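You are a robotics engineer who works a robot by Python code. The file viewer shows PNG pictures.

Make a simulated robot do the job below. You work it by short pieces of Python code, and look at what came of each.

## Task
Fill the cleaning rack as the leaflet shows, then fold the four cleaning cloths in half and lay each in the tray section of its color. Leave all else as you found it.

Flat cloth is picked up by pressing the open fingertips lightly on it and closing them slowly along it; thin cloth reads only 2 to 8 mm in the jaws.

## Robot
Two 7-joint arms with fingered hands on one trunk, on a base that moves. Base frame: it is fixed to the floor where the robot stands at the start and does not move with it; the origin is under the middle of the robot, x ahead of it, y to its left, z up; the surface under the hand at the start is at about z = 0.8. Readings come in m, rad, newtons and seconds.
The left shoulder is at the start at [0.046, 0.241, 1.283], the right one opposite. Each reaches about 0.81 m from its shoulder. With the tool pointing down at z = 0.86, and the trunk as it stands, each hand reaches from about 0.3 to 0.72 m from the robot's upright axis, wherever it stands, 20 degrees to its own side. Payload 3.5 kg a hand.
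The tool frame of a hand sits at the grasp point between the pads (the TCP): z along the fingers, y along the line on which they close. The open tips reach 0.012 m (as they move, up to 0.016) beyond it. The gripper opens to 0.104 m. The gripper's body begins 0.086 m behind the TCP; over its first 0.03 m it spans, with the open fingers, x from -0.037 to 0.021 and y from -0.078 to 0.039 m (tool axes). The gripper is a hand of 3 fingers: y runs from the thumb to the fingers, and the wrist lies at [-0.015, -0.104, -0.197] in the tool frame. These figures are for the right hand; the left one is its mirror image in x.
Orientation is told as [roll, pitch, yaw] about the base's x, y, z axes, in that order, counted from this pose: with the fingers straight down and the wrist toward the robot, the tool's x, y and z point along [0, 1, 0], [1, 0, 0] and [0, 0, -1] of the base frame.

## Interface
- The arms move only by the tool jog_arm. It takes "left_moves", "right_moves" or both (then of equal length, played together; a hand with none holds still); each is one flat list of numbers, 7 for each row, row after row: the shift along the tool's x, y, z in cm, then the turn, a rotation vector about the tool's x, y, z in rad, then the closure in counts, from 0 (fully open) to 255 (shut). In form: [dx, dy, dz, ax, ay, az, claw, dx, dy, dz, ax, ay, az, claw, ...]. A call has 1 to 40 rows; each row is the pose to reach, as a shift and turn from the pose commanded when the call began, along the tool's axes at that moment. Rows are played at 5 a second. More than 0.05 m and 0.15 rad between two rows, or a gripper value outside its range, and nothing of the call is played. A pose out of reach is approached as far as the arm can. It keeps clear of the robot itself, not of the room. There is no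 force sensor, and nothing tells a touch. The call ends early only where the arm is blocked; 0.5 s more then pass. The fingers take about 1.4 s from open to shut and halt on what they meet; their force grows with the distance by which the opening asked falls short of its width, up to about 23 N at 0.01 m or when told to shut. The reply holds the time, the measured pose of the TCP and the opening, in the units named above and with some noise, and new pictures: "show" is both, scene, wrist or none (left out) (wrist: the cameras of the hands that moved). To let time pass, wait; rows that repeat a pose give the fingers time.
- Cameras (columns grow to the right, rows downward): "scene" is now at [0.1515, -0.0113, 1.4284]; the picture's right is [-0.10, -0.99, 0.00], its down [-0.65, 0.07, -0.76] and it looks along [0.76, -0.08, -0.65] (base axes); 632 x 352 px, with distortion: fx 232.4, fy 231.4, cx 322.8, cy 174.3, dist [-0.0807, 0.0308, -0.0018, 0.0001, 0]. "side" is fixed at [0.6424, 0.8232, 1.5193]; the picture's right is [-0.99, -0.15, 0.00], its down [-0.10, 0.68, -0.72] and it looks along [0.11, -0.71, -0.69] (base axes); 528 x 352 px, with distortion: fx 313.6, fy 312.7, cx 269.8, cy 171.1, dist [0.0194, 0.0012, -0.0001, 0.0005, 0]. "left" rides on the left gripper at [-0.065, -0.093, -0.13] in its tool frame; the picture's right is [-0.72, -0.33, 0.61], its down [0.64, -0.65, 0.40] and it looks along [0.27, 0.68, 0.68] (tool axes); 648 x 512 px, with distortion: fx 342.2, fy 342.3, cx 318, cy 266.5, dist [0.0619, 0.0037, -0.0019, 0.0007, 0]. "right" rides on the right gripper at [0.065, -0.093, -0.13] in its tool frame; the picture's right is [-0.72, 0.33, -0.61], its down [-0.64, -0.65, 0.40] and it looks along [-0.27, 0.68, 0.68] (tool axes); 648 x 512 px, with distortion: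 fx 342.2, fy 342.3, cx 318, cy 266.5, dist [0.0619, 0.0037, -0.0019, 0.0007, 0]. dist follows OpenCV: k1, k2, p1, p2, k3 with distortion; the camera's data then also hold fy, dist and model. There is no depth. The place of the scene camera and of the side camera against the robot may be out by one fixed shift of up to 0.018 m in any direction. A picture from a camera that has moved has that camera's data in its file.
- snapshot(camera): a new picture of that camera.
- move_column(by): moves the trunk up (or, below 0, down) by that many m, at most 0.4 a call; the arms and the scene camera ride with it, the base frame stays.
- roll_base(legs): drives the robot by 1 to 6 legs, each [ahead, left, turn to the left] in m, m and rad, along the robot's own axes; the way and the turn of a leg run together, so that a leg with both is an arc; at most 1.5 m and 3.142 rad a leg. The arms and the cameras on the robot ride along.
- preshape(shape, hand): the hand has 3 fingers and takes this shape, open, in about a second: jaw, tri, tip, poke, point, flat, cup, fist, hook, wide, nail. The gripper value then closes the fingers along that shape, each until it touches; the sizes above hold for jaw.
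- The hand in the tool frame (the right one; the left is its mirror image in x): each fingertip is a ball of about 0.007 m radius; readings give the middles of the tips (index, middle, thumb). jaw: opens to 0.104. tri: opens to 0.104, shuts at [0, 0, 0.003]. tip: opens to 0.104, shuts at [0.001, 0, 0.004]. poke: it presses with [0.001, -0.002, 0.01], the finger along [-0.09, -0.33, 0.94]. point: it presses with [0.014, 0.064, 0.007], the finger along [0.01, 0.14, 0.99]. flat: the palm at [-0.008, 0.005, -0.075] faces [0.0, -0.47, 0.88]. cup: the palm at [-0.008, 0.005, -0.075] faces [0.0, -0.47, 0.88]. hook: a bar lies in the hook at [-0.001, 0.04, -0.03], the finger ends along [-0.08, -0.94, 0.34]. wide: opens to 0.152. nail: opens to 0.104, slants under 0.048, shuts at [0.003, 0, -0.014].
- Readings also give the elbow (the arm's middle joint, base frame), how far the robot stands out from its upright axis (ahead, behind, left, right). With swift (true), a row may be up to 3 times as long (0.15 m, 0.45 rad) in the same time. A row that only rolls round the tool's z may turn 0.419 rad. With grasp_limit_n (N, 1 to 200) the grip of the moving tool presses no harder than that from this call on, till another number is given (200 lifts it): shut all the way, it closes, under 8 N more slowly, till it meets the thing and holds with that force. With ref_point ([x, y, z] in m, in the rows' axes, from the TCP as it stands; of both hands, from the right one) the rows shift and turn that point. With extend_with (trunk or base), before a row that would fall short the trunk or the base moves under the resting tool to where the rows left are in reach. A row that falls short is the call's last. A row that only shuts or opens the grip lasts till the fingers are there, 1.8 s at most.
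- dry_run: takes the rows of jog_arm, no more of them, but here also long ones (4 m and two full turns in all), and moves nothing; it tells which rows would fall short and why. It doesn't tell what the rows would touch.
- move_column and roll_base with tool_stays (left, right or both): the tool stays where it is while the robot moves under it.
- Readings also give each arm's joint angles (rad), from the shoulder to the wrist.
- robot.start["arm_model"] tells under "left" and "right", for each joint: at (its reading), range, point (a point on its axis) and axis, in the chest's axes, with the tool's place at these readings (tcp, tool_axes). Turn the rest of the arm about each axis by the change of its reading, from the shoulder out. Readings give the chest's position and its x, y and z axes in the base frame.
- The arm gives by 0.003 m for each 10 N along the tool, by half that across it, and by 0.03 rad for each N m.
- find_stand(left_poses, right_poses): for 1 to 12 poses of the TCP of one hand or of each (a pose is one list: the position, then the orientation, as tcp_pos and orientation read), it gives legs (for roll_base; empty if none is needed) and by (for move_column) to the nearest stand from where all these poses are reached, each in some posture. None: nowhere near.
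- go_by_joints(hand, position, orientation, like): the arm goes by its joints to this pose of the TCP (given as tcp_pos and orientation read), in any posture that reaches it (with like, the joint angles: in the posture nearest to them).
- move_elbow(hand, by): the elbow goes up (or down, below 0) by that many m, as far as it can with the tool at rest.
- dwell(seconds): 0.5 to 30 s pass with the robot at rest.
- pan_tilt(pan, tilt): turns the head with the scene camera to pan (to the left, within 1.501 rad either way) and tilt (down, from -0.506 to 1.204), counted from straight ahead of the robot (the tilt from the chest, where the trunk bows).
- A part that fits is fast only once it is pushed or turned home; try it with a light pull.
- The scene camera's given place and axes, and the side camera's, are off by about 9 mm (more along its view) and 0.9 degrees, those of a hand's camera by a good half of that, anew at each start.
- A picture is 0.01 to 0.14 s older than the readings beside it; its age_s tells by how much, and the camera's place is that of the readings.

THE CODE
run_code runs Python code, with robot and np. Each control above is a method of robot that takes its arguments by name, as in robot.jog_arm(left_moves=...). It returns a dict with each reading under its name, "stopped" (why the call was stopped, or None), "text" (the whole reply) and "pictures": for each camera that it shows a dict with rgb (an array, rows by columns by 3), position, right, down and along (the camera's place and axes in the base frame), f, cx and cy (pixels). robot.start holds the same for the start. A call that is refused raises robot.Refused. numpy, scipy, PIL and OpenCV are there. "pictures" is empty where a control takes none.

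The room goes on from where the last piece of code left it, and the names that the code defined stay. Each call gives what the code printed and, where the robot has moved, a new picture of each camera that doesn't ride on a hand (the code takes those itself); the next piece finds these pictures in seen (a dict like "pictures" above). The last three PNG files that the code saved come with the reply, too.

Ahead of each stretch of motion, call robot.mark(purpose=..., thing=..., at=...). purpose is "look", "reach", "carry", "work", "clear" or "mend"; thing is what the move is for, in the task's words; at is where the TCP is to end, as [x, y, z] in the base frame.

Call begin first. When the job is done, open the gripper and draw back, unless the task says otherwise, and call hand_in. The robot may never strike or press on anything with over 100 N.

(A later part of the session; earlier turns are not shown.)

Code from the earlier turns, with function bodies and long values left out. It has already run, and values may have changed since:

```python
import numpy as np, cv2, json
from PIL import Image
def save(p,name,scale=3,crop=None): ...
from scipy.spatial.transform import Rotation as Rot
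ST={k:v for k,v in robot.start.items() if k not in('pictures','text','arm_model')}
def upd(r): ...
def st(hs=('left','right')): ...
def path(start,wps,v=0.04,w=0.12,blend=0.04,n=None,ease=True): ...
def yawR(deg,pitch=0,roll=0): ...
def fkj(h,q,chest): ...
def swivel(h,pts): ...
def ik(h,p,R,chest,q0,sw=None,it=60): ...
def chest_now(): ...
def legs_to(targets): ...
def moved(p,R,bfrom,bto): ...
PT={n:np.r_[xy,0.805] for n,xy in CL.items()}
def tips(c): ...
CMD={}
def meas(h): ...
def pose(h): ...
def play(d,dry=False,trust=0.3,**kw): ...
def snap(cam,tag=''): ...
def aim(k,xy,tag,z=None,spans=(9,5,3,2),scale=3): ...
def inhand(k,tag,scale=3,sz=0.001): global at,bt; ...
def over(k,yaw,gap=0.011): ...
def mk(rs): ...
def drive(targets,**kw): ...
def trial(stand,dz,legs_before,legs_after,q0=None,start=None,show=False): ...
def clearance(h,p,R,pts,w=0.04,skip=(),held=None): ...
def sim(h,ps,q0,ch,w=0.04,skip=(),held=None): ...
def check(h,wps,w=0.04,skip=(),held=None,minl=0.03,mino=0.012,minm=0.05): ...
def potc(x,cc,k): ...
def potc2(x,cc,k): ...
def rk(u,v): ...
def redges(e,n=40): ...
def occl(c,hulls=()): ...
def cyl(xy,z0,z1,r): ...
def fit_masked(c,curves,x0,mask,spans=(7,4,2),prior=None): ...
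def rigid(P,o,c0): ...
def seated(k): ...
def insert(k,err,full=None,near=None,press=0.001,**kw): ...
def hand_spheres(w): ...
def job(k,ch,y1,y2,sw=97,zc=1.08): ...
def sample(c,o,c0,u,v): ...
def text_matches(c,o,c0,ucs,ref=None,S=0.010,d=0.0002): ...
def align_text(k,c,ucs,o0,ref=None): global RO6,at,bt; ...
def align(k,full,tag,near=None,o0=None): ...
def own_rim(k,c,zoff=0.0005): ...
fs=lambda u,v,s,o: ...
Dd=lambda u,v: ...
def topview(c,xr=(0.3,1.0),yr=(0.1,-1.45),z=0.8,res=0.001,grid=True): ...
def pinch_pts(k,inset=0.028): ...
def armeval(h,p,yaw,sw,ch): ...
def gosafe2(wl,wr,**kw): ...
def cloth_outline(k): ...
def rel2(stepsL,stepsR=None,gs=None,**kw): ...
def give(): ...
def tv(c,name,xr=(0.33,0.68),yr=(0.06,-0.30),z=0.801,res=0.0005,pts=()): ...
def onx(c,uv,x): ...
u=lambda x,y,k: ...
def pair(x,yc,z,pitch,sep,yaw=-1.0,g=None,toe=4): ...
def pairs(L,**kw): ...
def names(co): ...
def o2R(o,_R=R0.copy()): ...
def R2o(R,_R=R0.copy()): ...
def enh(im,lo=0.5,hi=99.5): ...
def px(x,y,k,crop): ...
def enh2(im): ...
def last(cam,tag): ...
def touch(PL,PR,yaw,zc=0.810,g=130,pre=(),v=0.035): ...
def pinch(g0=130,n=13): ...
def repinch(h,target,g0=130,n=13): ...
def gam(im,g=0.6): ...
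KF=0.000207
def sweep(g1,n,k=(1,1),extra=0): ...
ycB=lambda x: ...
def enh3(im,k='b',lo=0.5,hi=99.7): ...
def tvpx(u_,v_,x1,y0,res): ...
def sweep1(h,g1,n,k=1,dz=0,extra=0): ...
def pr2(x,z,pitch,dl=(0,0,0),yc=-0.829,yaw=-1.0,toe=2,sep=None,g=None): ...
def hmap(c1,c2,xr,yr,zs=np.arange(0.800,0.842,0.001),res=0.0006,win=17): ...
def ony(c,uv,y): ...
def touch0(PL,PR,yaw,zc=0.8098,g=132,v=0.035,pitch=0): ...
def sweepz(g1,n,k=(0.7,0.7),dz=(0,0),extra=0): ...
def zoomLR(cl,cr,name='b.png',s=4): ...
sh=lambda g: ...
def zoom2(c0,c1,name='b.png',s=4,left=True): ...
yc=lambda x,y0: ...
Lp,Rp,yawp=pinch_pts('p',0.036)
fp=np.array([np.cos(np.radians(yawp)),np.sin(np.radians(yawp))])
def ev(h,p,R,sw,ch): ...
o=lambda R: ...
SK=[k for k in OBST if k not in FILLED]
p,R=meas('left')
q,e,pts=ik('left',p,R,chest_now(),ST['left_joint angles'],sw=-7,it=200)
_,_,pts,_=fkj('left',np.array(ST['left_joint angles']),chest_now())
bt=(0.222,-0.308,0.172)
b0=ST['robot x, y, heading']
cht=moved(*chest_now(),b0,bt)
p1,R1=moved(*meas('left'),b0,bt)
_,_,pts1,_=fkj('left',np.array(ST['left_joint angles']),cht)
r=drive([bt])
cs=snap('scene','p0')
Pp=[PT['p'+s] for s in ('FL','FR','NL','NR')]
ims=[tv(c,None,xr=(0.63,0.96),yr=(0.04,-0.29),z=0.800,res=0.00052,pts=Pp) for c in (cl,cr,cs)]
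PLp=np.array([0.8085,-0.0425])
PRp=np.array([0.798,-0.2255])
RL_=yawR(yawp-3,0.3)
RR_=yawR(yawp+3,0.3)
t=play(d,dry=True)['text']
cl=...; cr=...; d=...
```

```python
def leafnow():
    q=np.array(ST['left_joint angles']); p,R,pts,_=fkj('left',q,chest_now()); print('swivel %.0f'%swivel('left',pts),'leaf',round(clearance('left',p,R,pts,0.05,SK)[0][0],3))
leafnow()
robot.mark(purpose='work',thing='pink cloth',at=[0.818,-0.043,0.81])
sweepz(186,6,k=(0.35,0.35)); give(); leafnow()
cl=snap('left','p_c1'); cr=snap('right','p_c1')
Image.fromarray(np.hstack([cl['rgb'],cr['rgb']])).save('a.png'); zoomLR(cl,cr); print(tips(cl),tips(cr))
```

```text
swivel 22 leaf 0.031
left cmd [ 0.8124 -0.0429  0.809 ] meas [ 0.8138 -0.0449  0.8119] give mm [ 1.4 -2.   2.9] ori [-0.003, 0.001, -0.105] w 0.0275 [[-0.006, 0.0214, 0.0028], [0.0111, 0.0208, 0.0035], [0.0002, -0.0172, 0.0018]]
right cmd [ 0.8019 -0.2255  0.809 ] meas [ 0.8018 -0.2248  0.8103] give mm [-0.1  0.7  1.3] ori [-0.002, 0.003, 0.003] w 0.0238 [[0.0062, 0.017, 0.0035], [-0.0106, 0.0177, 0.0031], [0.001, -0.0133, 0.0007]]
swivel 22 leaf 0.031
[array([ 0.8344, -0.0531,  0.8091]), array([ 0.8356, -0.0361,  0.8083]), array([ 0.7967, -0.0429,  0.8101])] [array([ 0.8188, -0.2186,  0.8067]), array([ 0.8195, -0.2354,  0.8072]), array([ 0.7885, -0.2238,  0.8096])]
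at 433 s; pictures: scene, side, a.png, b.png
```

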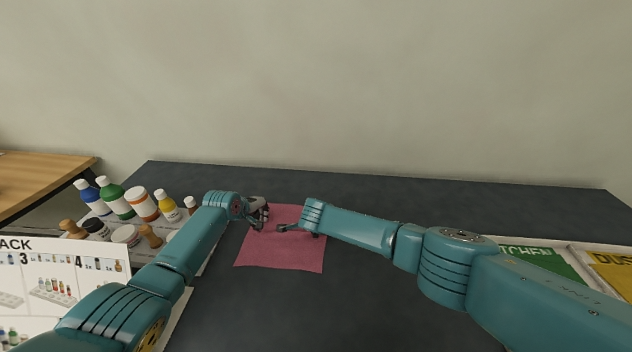

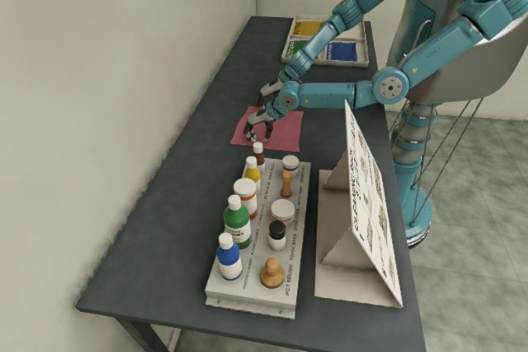

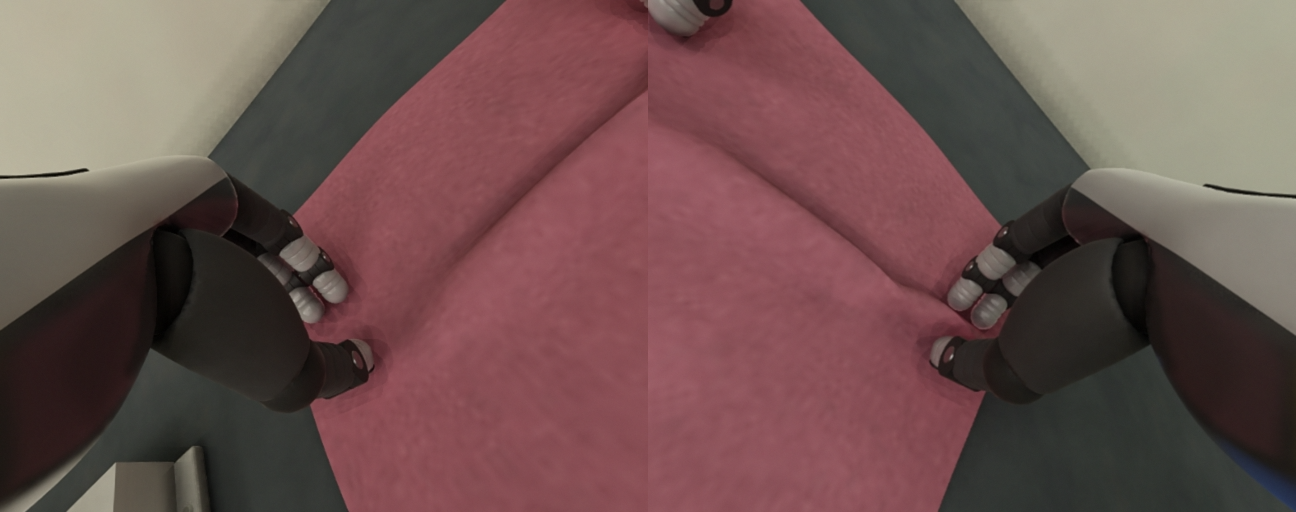

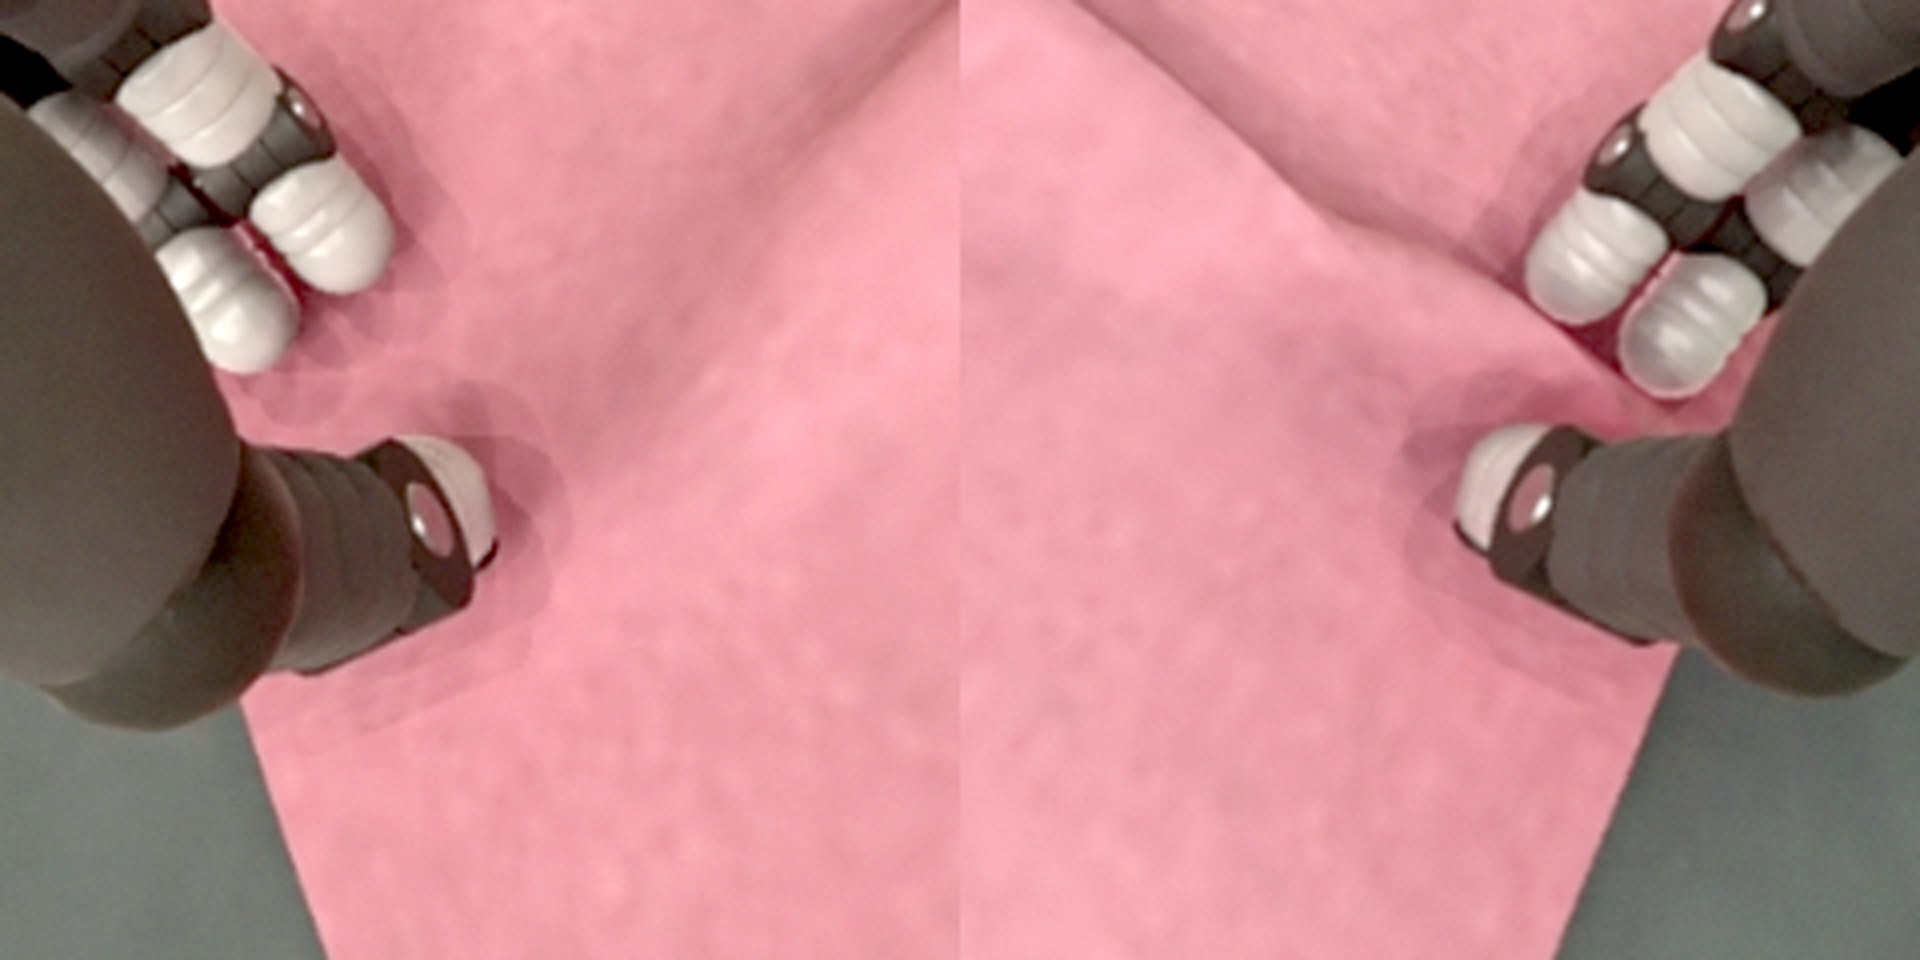

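```python
cs=snap('scene','p_c1')
def pk(im):
    g=im[...,0].astype(float); m=(im[...,0].astype(int)-im[...,1])>25; l,h=np.percentile(g[m],[0.5,99.8]); g=np.clip((g-l)/(h-l)*230+10,0,255).astype(np.uint8); return np.dstack([g,g,g])
ims=[]
for c in (cl,cr,cs):
    im=pk(tv(c,None,xr=(0.63,0.96),yr=(0.04,-0.29),z=0.802,res=0.00052))
    for p in tips(cl)+tips(cr): cv2.circle(im,(int(round((0.04-p[1])/0.00052)),int(round((0.96-p[0])/0.00052))),4,(255,0,0),1)
    ims.append(im)
Image.fromarray(np.hstack(ims)).save('b.png')
```

```text
at 433 s; pictures: b.png
```

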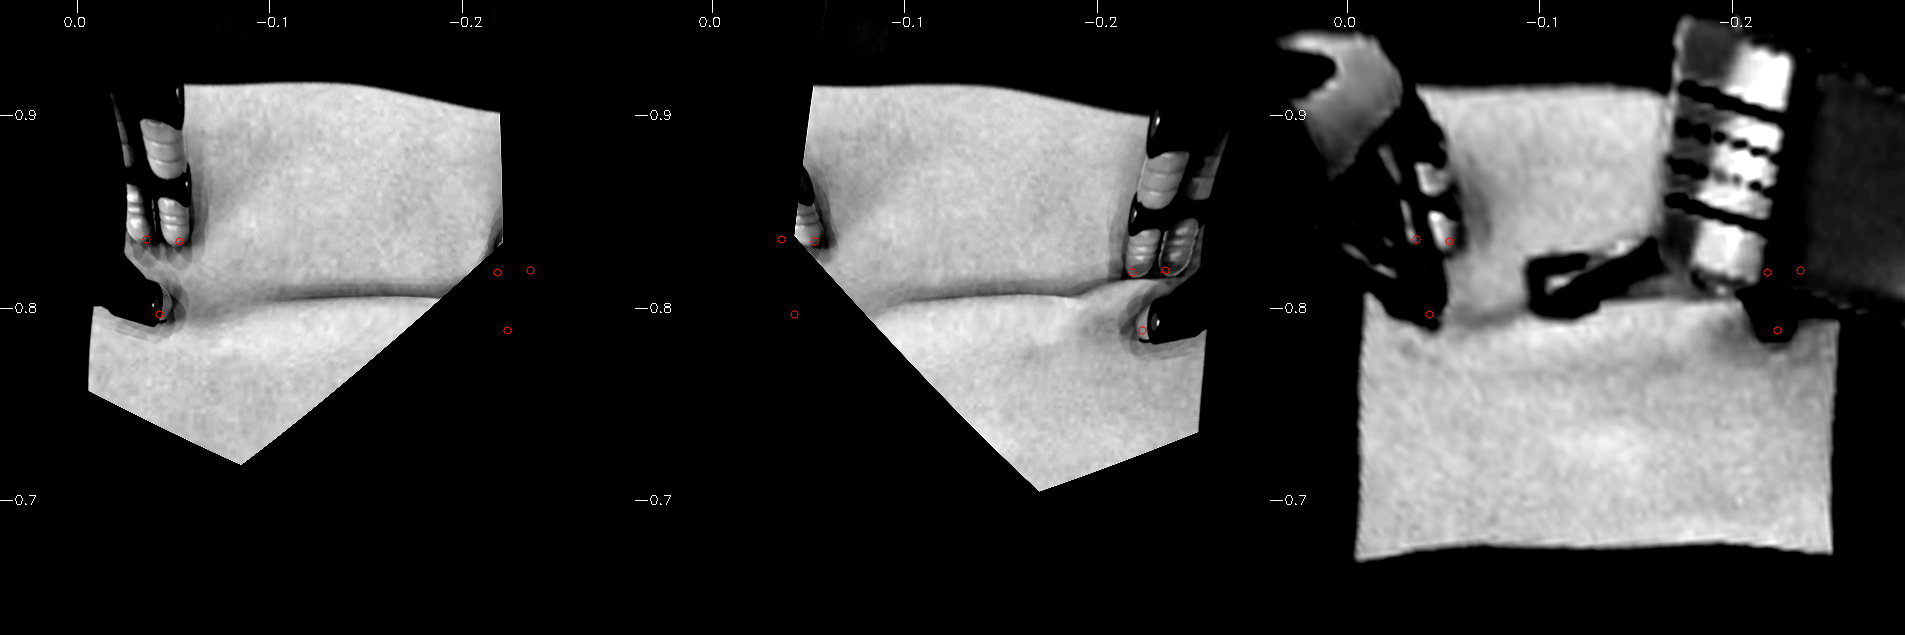

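```python
robot.mark(purpose='mend',thing='pink cloth',at=[0.803,-0.046,0.835])
pL,RL_=pose('left'); pR,RR_=pose('right')
fl=RL_[:,1].copy(); fr=RR_[:,1].copy()
rowsL=[(pL+[0,0,0.008],RL_,186),(pL+[0,0,0.017]-fl*0.001,RL_,178),(pL+[0,0,0.024]-fl*0.004,RL_,158),(pL+[0,0,0.027]-fl*0.007,RL_,140),(pL+[0,0,0.028]-fl*0.009,RL_,132)]
rowsR=[(pR-fr*0.4*KF*(g-186)+[0,0,-0.0004],RR_,g) for g in (194,202,210,217,222)]
play({'left':rowsL,'right':rowsR},trust=0); give(); leafnow()
cl=snap('left','p_c2'); cr=snap('right','p_c2')
Image.fromarray(np.hstack([cl['rgb'],cr['rgb']])).save('a.png'); zoomLR(cl,cr); print(tips(cr))
```

```text
left cmd [ 0.8034 -0.042   0.837 ] meas [ 0.8025 -0.0432  0.8374] give mm [-0.9 -1.2  0.4] ori [-0.003, 0.004, -0.106] w 0.0477 [[-0.0052, 0.0325, 0.0042], [0.0105, 0.0323, 0.0036], [-0.0001, -0.0332, 0.0029]]
right cmd [ 0.7989 -0.2255  0.8086] meas [ 0.8    -0.2245  0.8114] give mm [1.1 1.  2.8] ori [-0.004, 0.003, 0.004] w 0.0126 [[0.0059, 0.0098, 0.0028], [-0.0116, 0.0123, 0.003], [0.0007, -0.0057, 0.0004]]
swivel 22 leaf 0.025
[array([ 0.8098, -0.2186,  0.8085]), array([ 0.8123, -0.2361,  0.8084]), array([ 0.7943, -0.2238,  0.811 ])]
at 435 s; pictures: scene, side, a.png, b.png
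```

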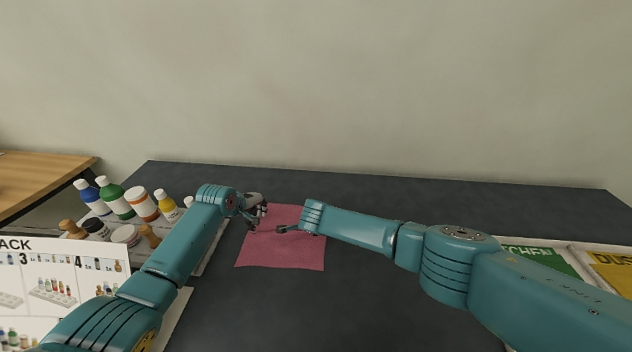

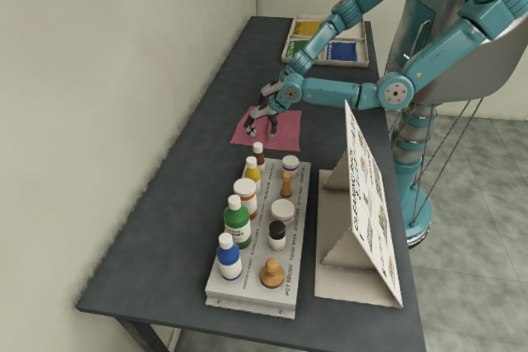

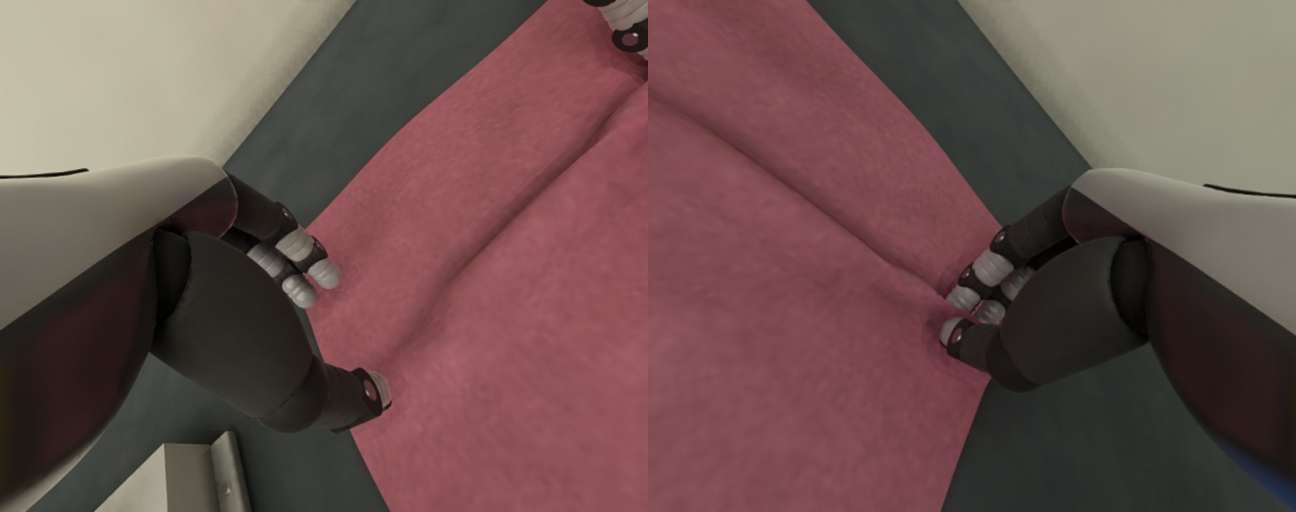

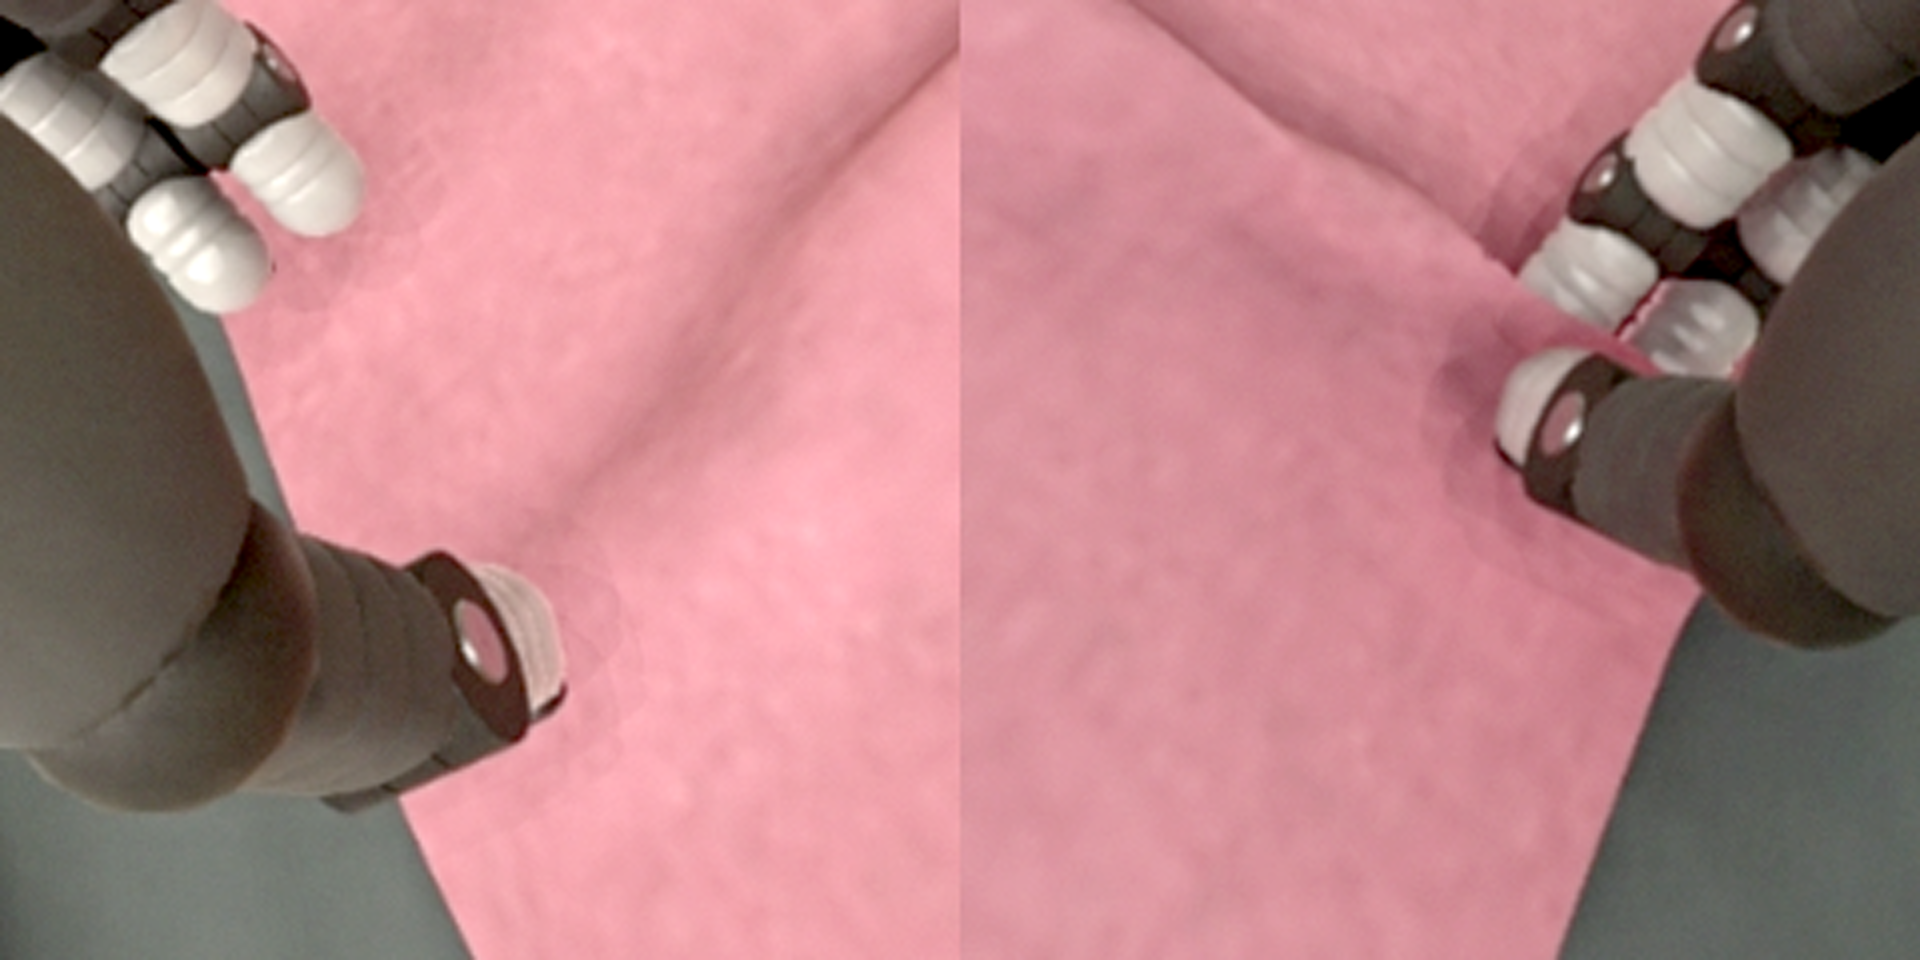

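```python
robot.mark(purpose='work',thing='pink cloth',at=[0.798,-0.233,0.827])
pR,RR_=pose('right')
rowsR=[(pR,RR_,g) for g in (231,240,249,255,255)]+[(pR+[0,y,z],RR_,255) for y,z in ((0,0.004),(-0.002,0.010),(-0.005,0.015),(-0.008,0.018))]
play({'right':rowsR},trust=0); give(); leafnow()
cl=snap('left','p_c3'); cr=snap('right','p_c3'); cs=snap('scene','p_c3')
zoomLR(cl,cr,'a.png')
def tvp(cs_,name='b.png',z=0.802,tp=()):
    ims=[]
    for c in cs_:
        im=pk(tv(c,None,xr=(0.63,0.96),yr=(0.04,-0.29),z=z,res=0.00052))
        for p in tp: cv2.circle(im,(int(round((0.04-p[1])/0.00052)),int(round((0.96-p[0])/0.00052))),4,(255,0,0),1)
        ims.append(im)
    Image.fromarray(np.hstack(ims)).save(name)
tvp((cl,cr,cs),tp=tips(cl)+tips(cr))
```

```text
left cmd [ 0.8034 -0.042   0.837 ] meas [ 0.803  -0.0434  0.8375] give mm [-0.4 -1.4  0.5] ori [-0.003, 0.007, -0.105] w 0.0482 [[-0.0052, 0.0325, 0.0042], [0.0105, 0.0323, 0.0036], [-0.0001, -0.0332, 0.0029]]
right cmd [ 0.7989 -0.2335  0.8266] meas [ 0.7992 -0.2331  0.8278] give mm [0.3 0.4 1.2] ori [-0.001, 0.005, 0.002] w 0.0022 [[0.0093, 0.0056, 0.0022], [-0.0107, 0.0064, 0.003], [0.0, -0.004, 0.0009]]
swivel 22 leaf 0.025
at 438 s; pictures: scene, side, a.png, b.png
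```

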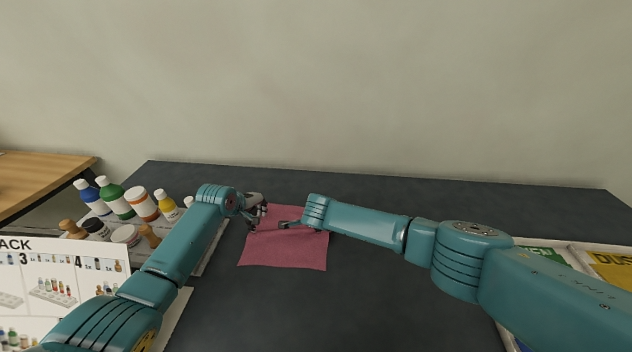

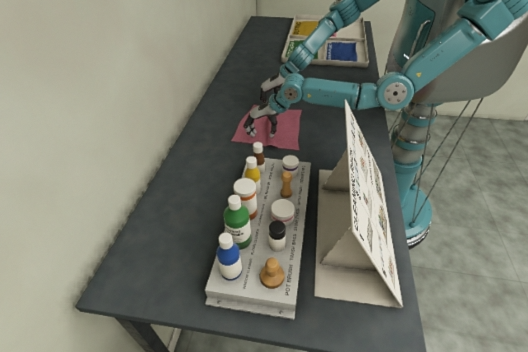

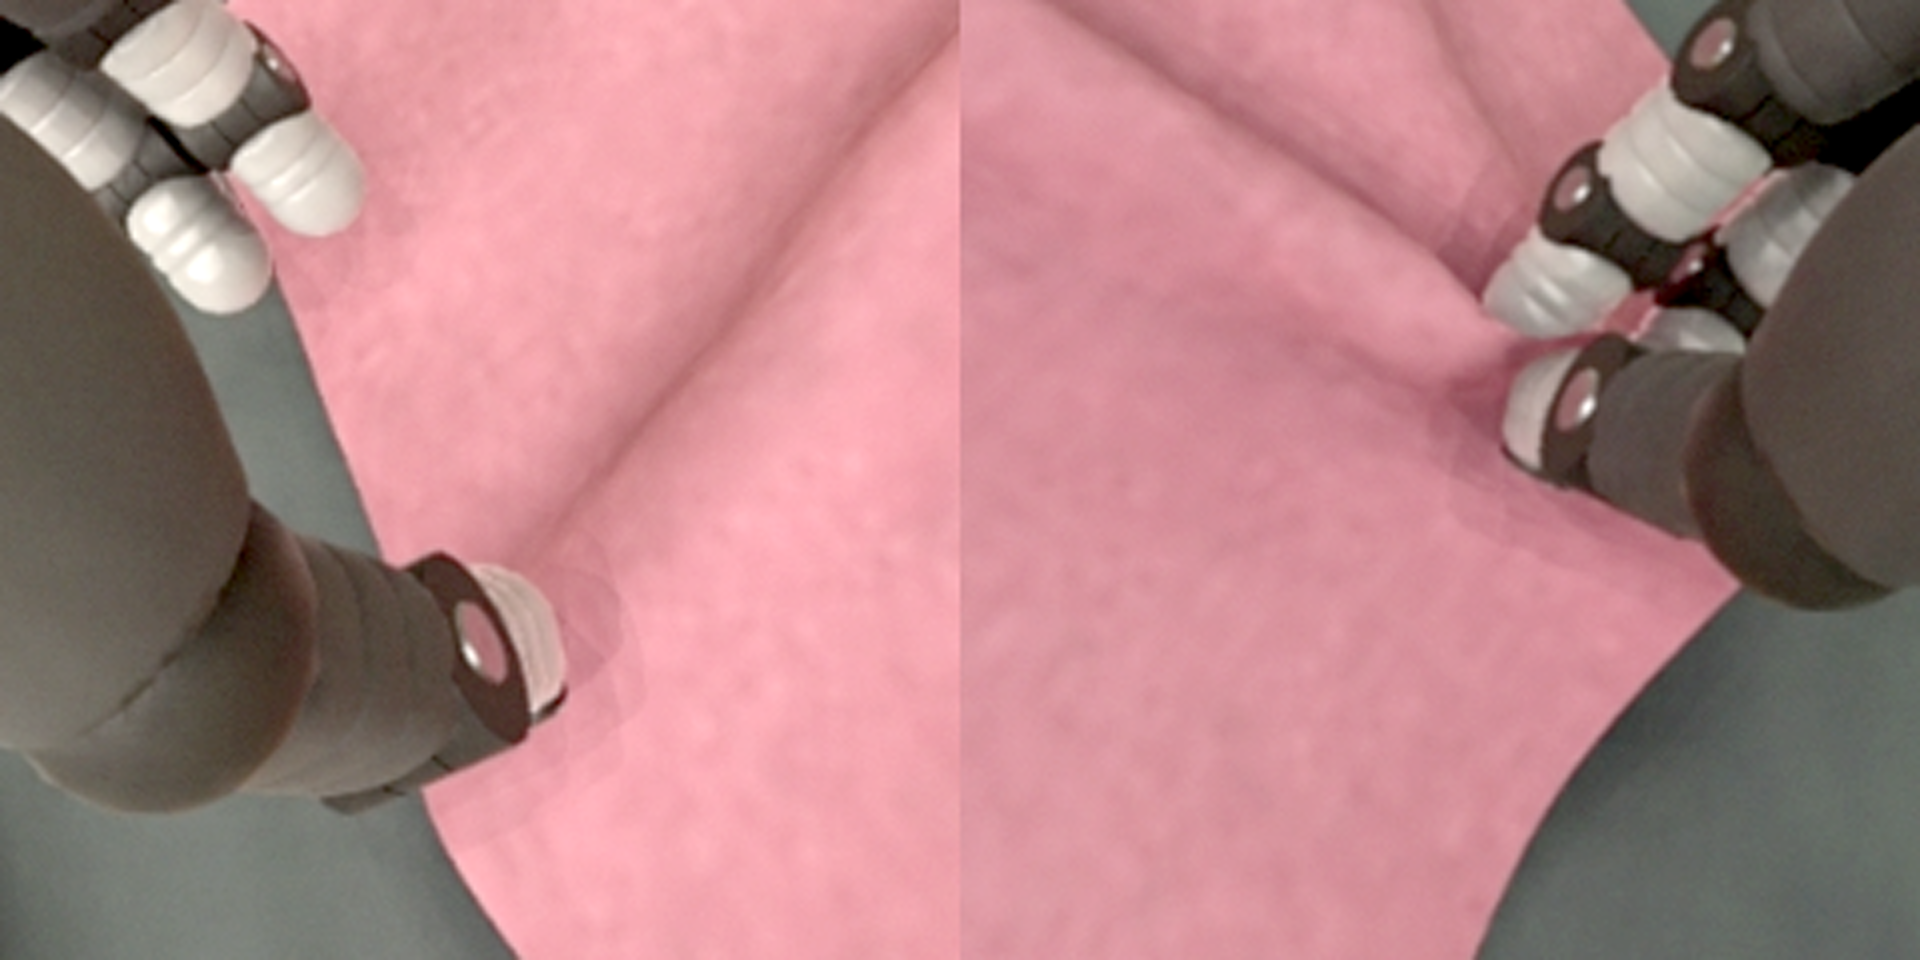

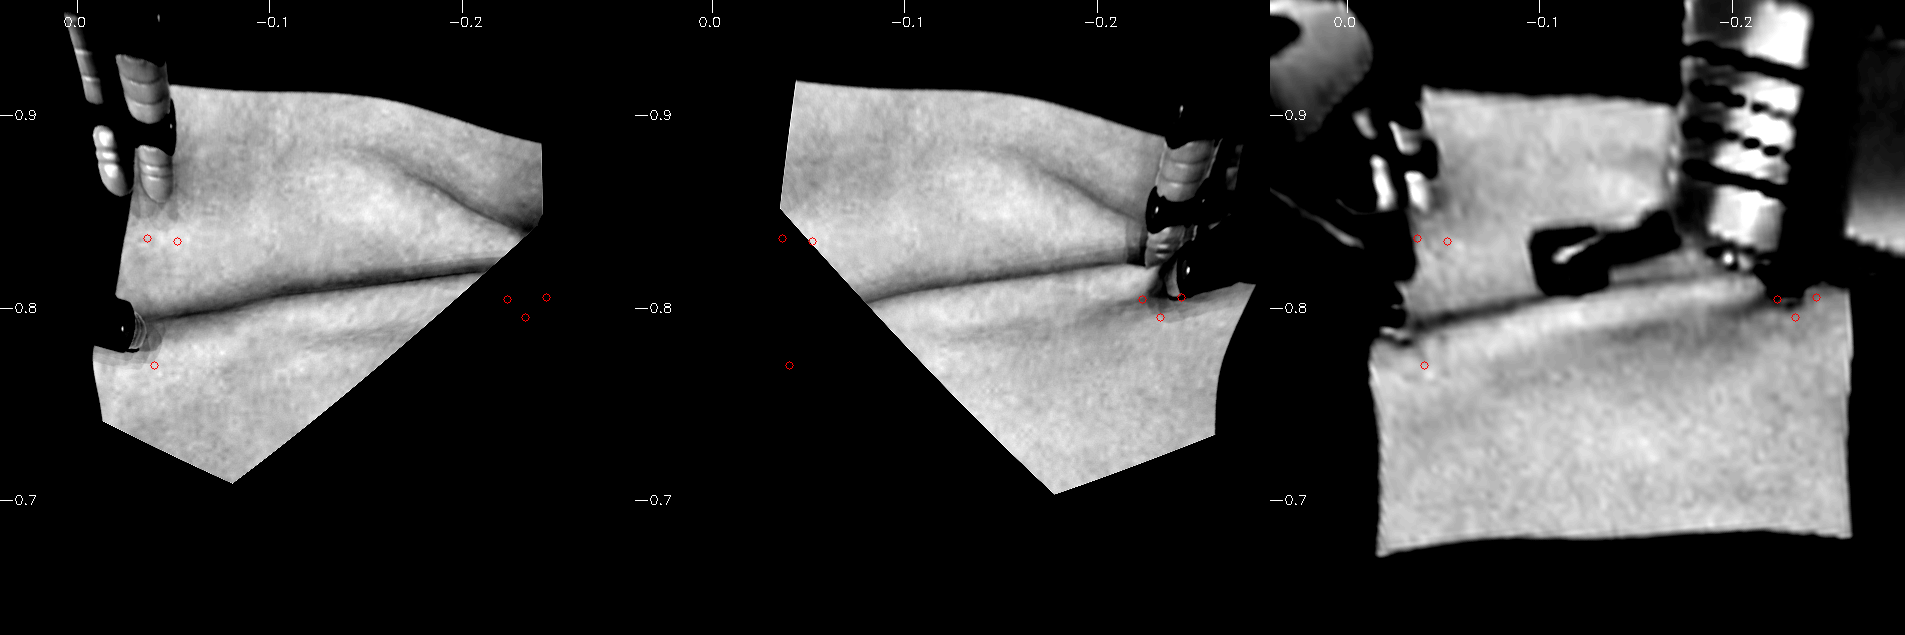

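```python
robot.mark(purpose='mend',thing='pink cloth',at=[0.815,-0.057,0.809])
p,R=pose('left'); R2=yawR(-4.5,0.6); T=np.array([0.8150,-0.056,0.8092])
Rm=R@Rot.from_rotvec(0.6*Rot.from_matrix(R.T@R2).as_rotvec()).as_matrix()
rows=[(np.r_[0.45*p[:2]+0.55*T[:2],0.834],Rm,124),(np.r_[T[:2]-[0.002,0],0.826],R2,118),(np.r_[T[:2]-[0.001,0],0.818],R2,118),(np.r_[T[:2],0.8125],R2,118),(T,R2,118)]
play({'left':rows},trust=0); give(); c0=snap('left','p_rt'); r0=snap('right','p_rt')
sweep1('left',172,6,k=-0.7); give(); leafnow(); c1=snap('left','p_rt2'); r1=snap('right','p_rt2')
zoom2(c0,c1,'a.png'); print(tips(c0),tips(c1))
tvp((c0,c1,r1),tp=tips(c1))
```

```text
left cmd [ 0.815  -0.056   0.8092] meas [ 0.8146 -0.0575  0.8132] give mm [-0.4 -1.5  4. ] ori [-0.002, 0.003, -0.079] w 0.0545 [[-0.006, 0.0342, 0.0041], [0.0113, 0.0352, 0.0038], [0.0002, -0.0368, 0.0029]]
right cmd [ 0.7989 -0.2335  0.8266] meas [ 0.7987 -0.2331  0.8279] give mm [-0.2  0.4  1.3] ori [-0.001, 0.005, 0.002] w 0.0017 [[0.0093, 0.0056, 0.0022], [-0.0099, 0.0068, 0.003], [0.0003, -0.0034, 0.0012]]
left cmd [ 0.8072 -0.0554  0.8092] meas [ 0.8108 -0.0579  0.8127] give mm [ 3.6 -2.5  3.5] ori [-0.001, -0.002, -0.081] w 0.0341 [[-0.0058, 0.0241, 0.0044], [0.0115, 0.0255, 0.004], [-0.0002, -0.0239, 0.0031]]
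right cmd [ 0.7989 -0.2335  0.8266] meas [ 0.799  -0.2334  0.8276] give mm [0.1 0.1 1. ] ori [-0.001, 0.005, 0.002] w 0.0017 [[0.0093, 0.0056, 0.0022], [-0.0099, 0.0068, 0.003], [0.0003, -0.0034, 0.0012]]
swivel 21 leaf 0.041
[array([ 0.8482, -0.0662,  0.809 ]), array([ 0.8506, -0.049 ,  0.8093]), array([ 0.7779, -0.0544,  0.8104])] [array([ 0.8344, -0.0656,  0.8084]), array([ 0.8372, -0.0485,  0.8087]), array([ 0.787 , -0.0562,  0.8096])]
at 441 s; pictures: scene, side, a.png, b.png
```

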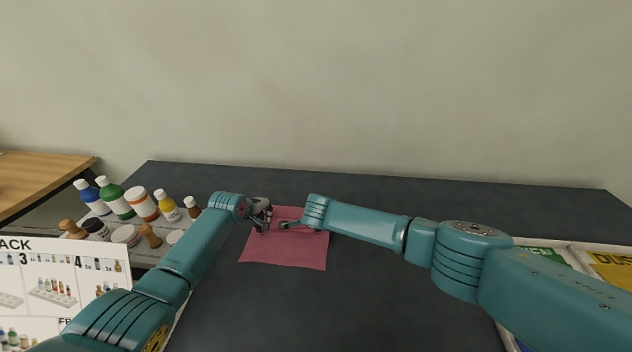

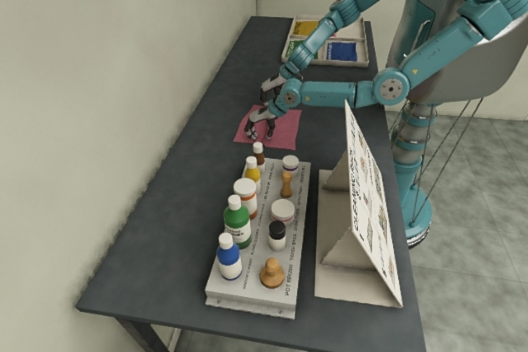

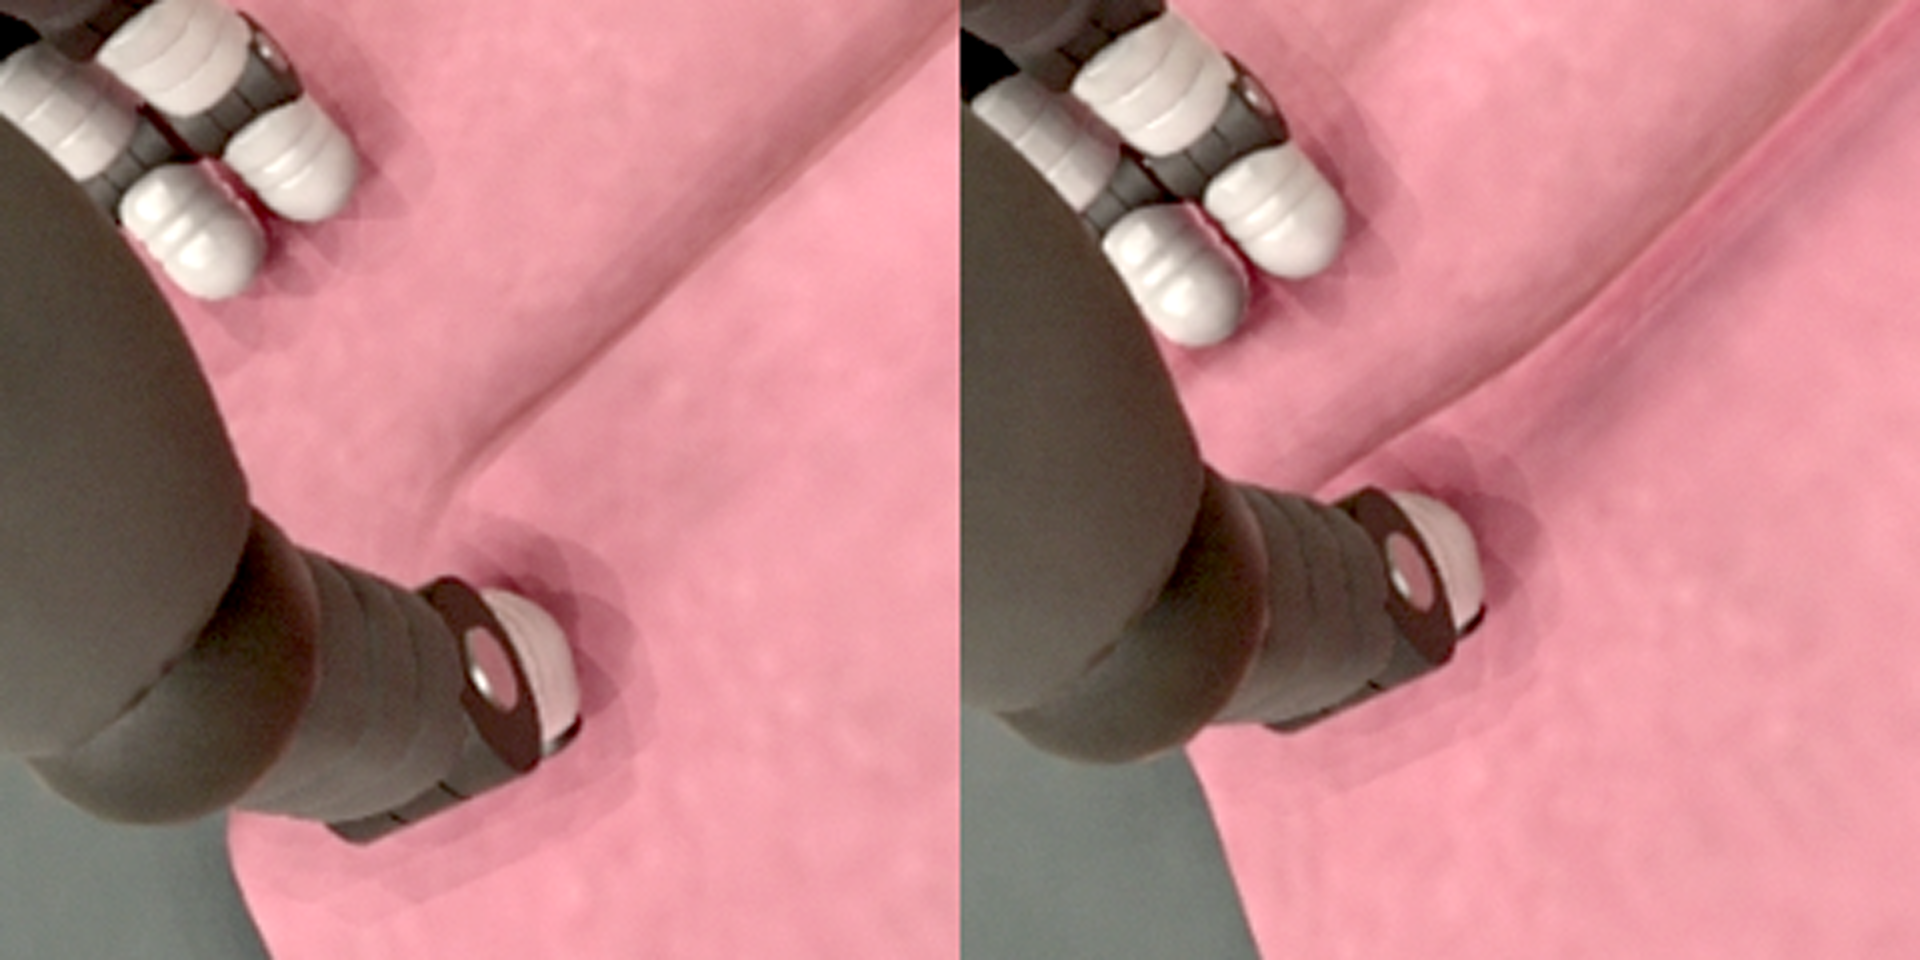

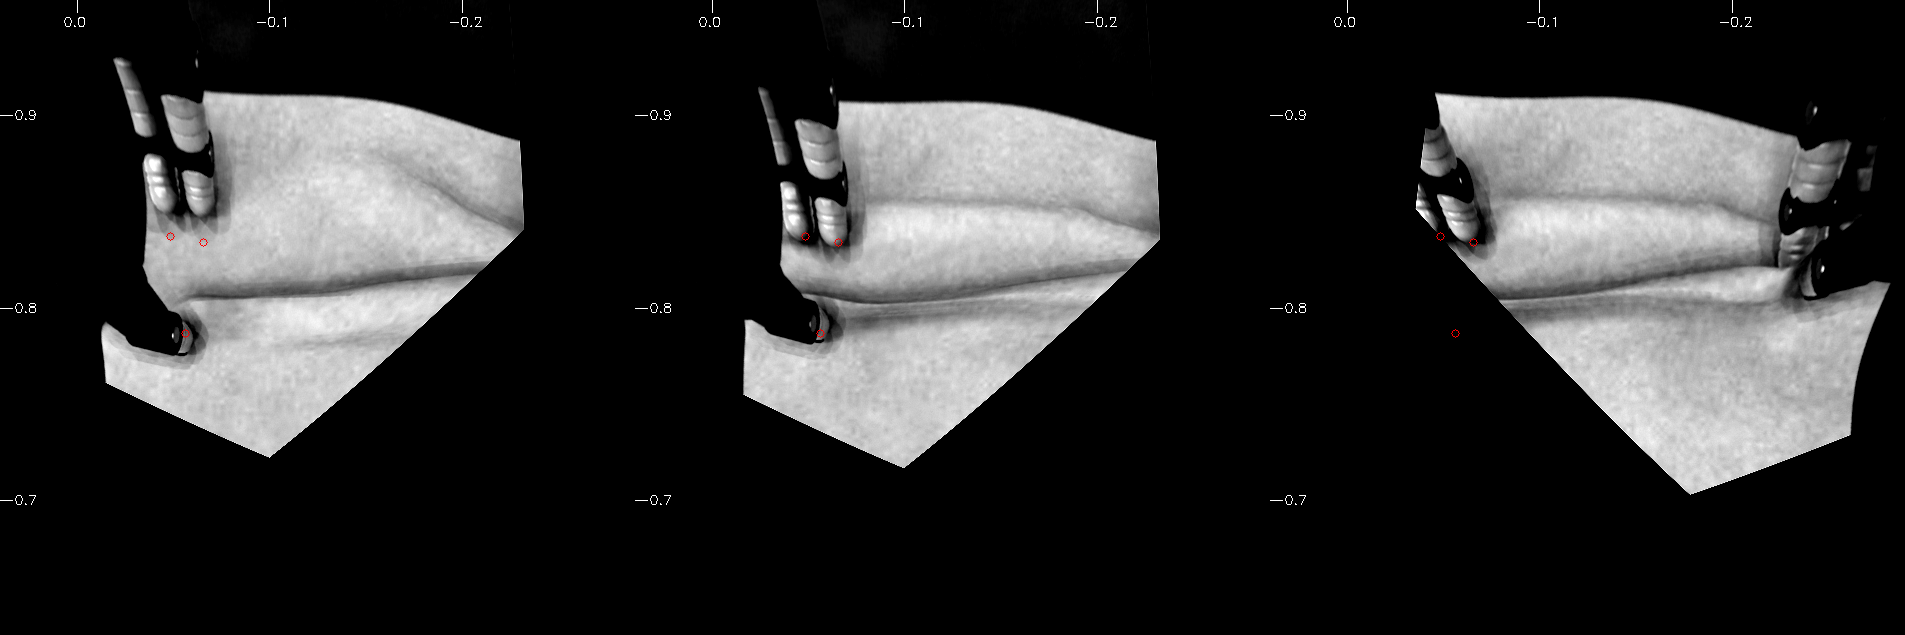

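```python
cs=snap('scene','p_rt2'); cd=snap('side','p_rt2'); cs0=last('scene','p_c3'); cs1=last('scene','p0')
tvp((cs1,cs0,cs),tp=tips(c1)+tips(r1))
save(cd,'a.png',10,crop=(220,85,320,165))
```

```text
at 441 s; pictures: b.png, a.png
```

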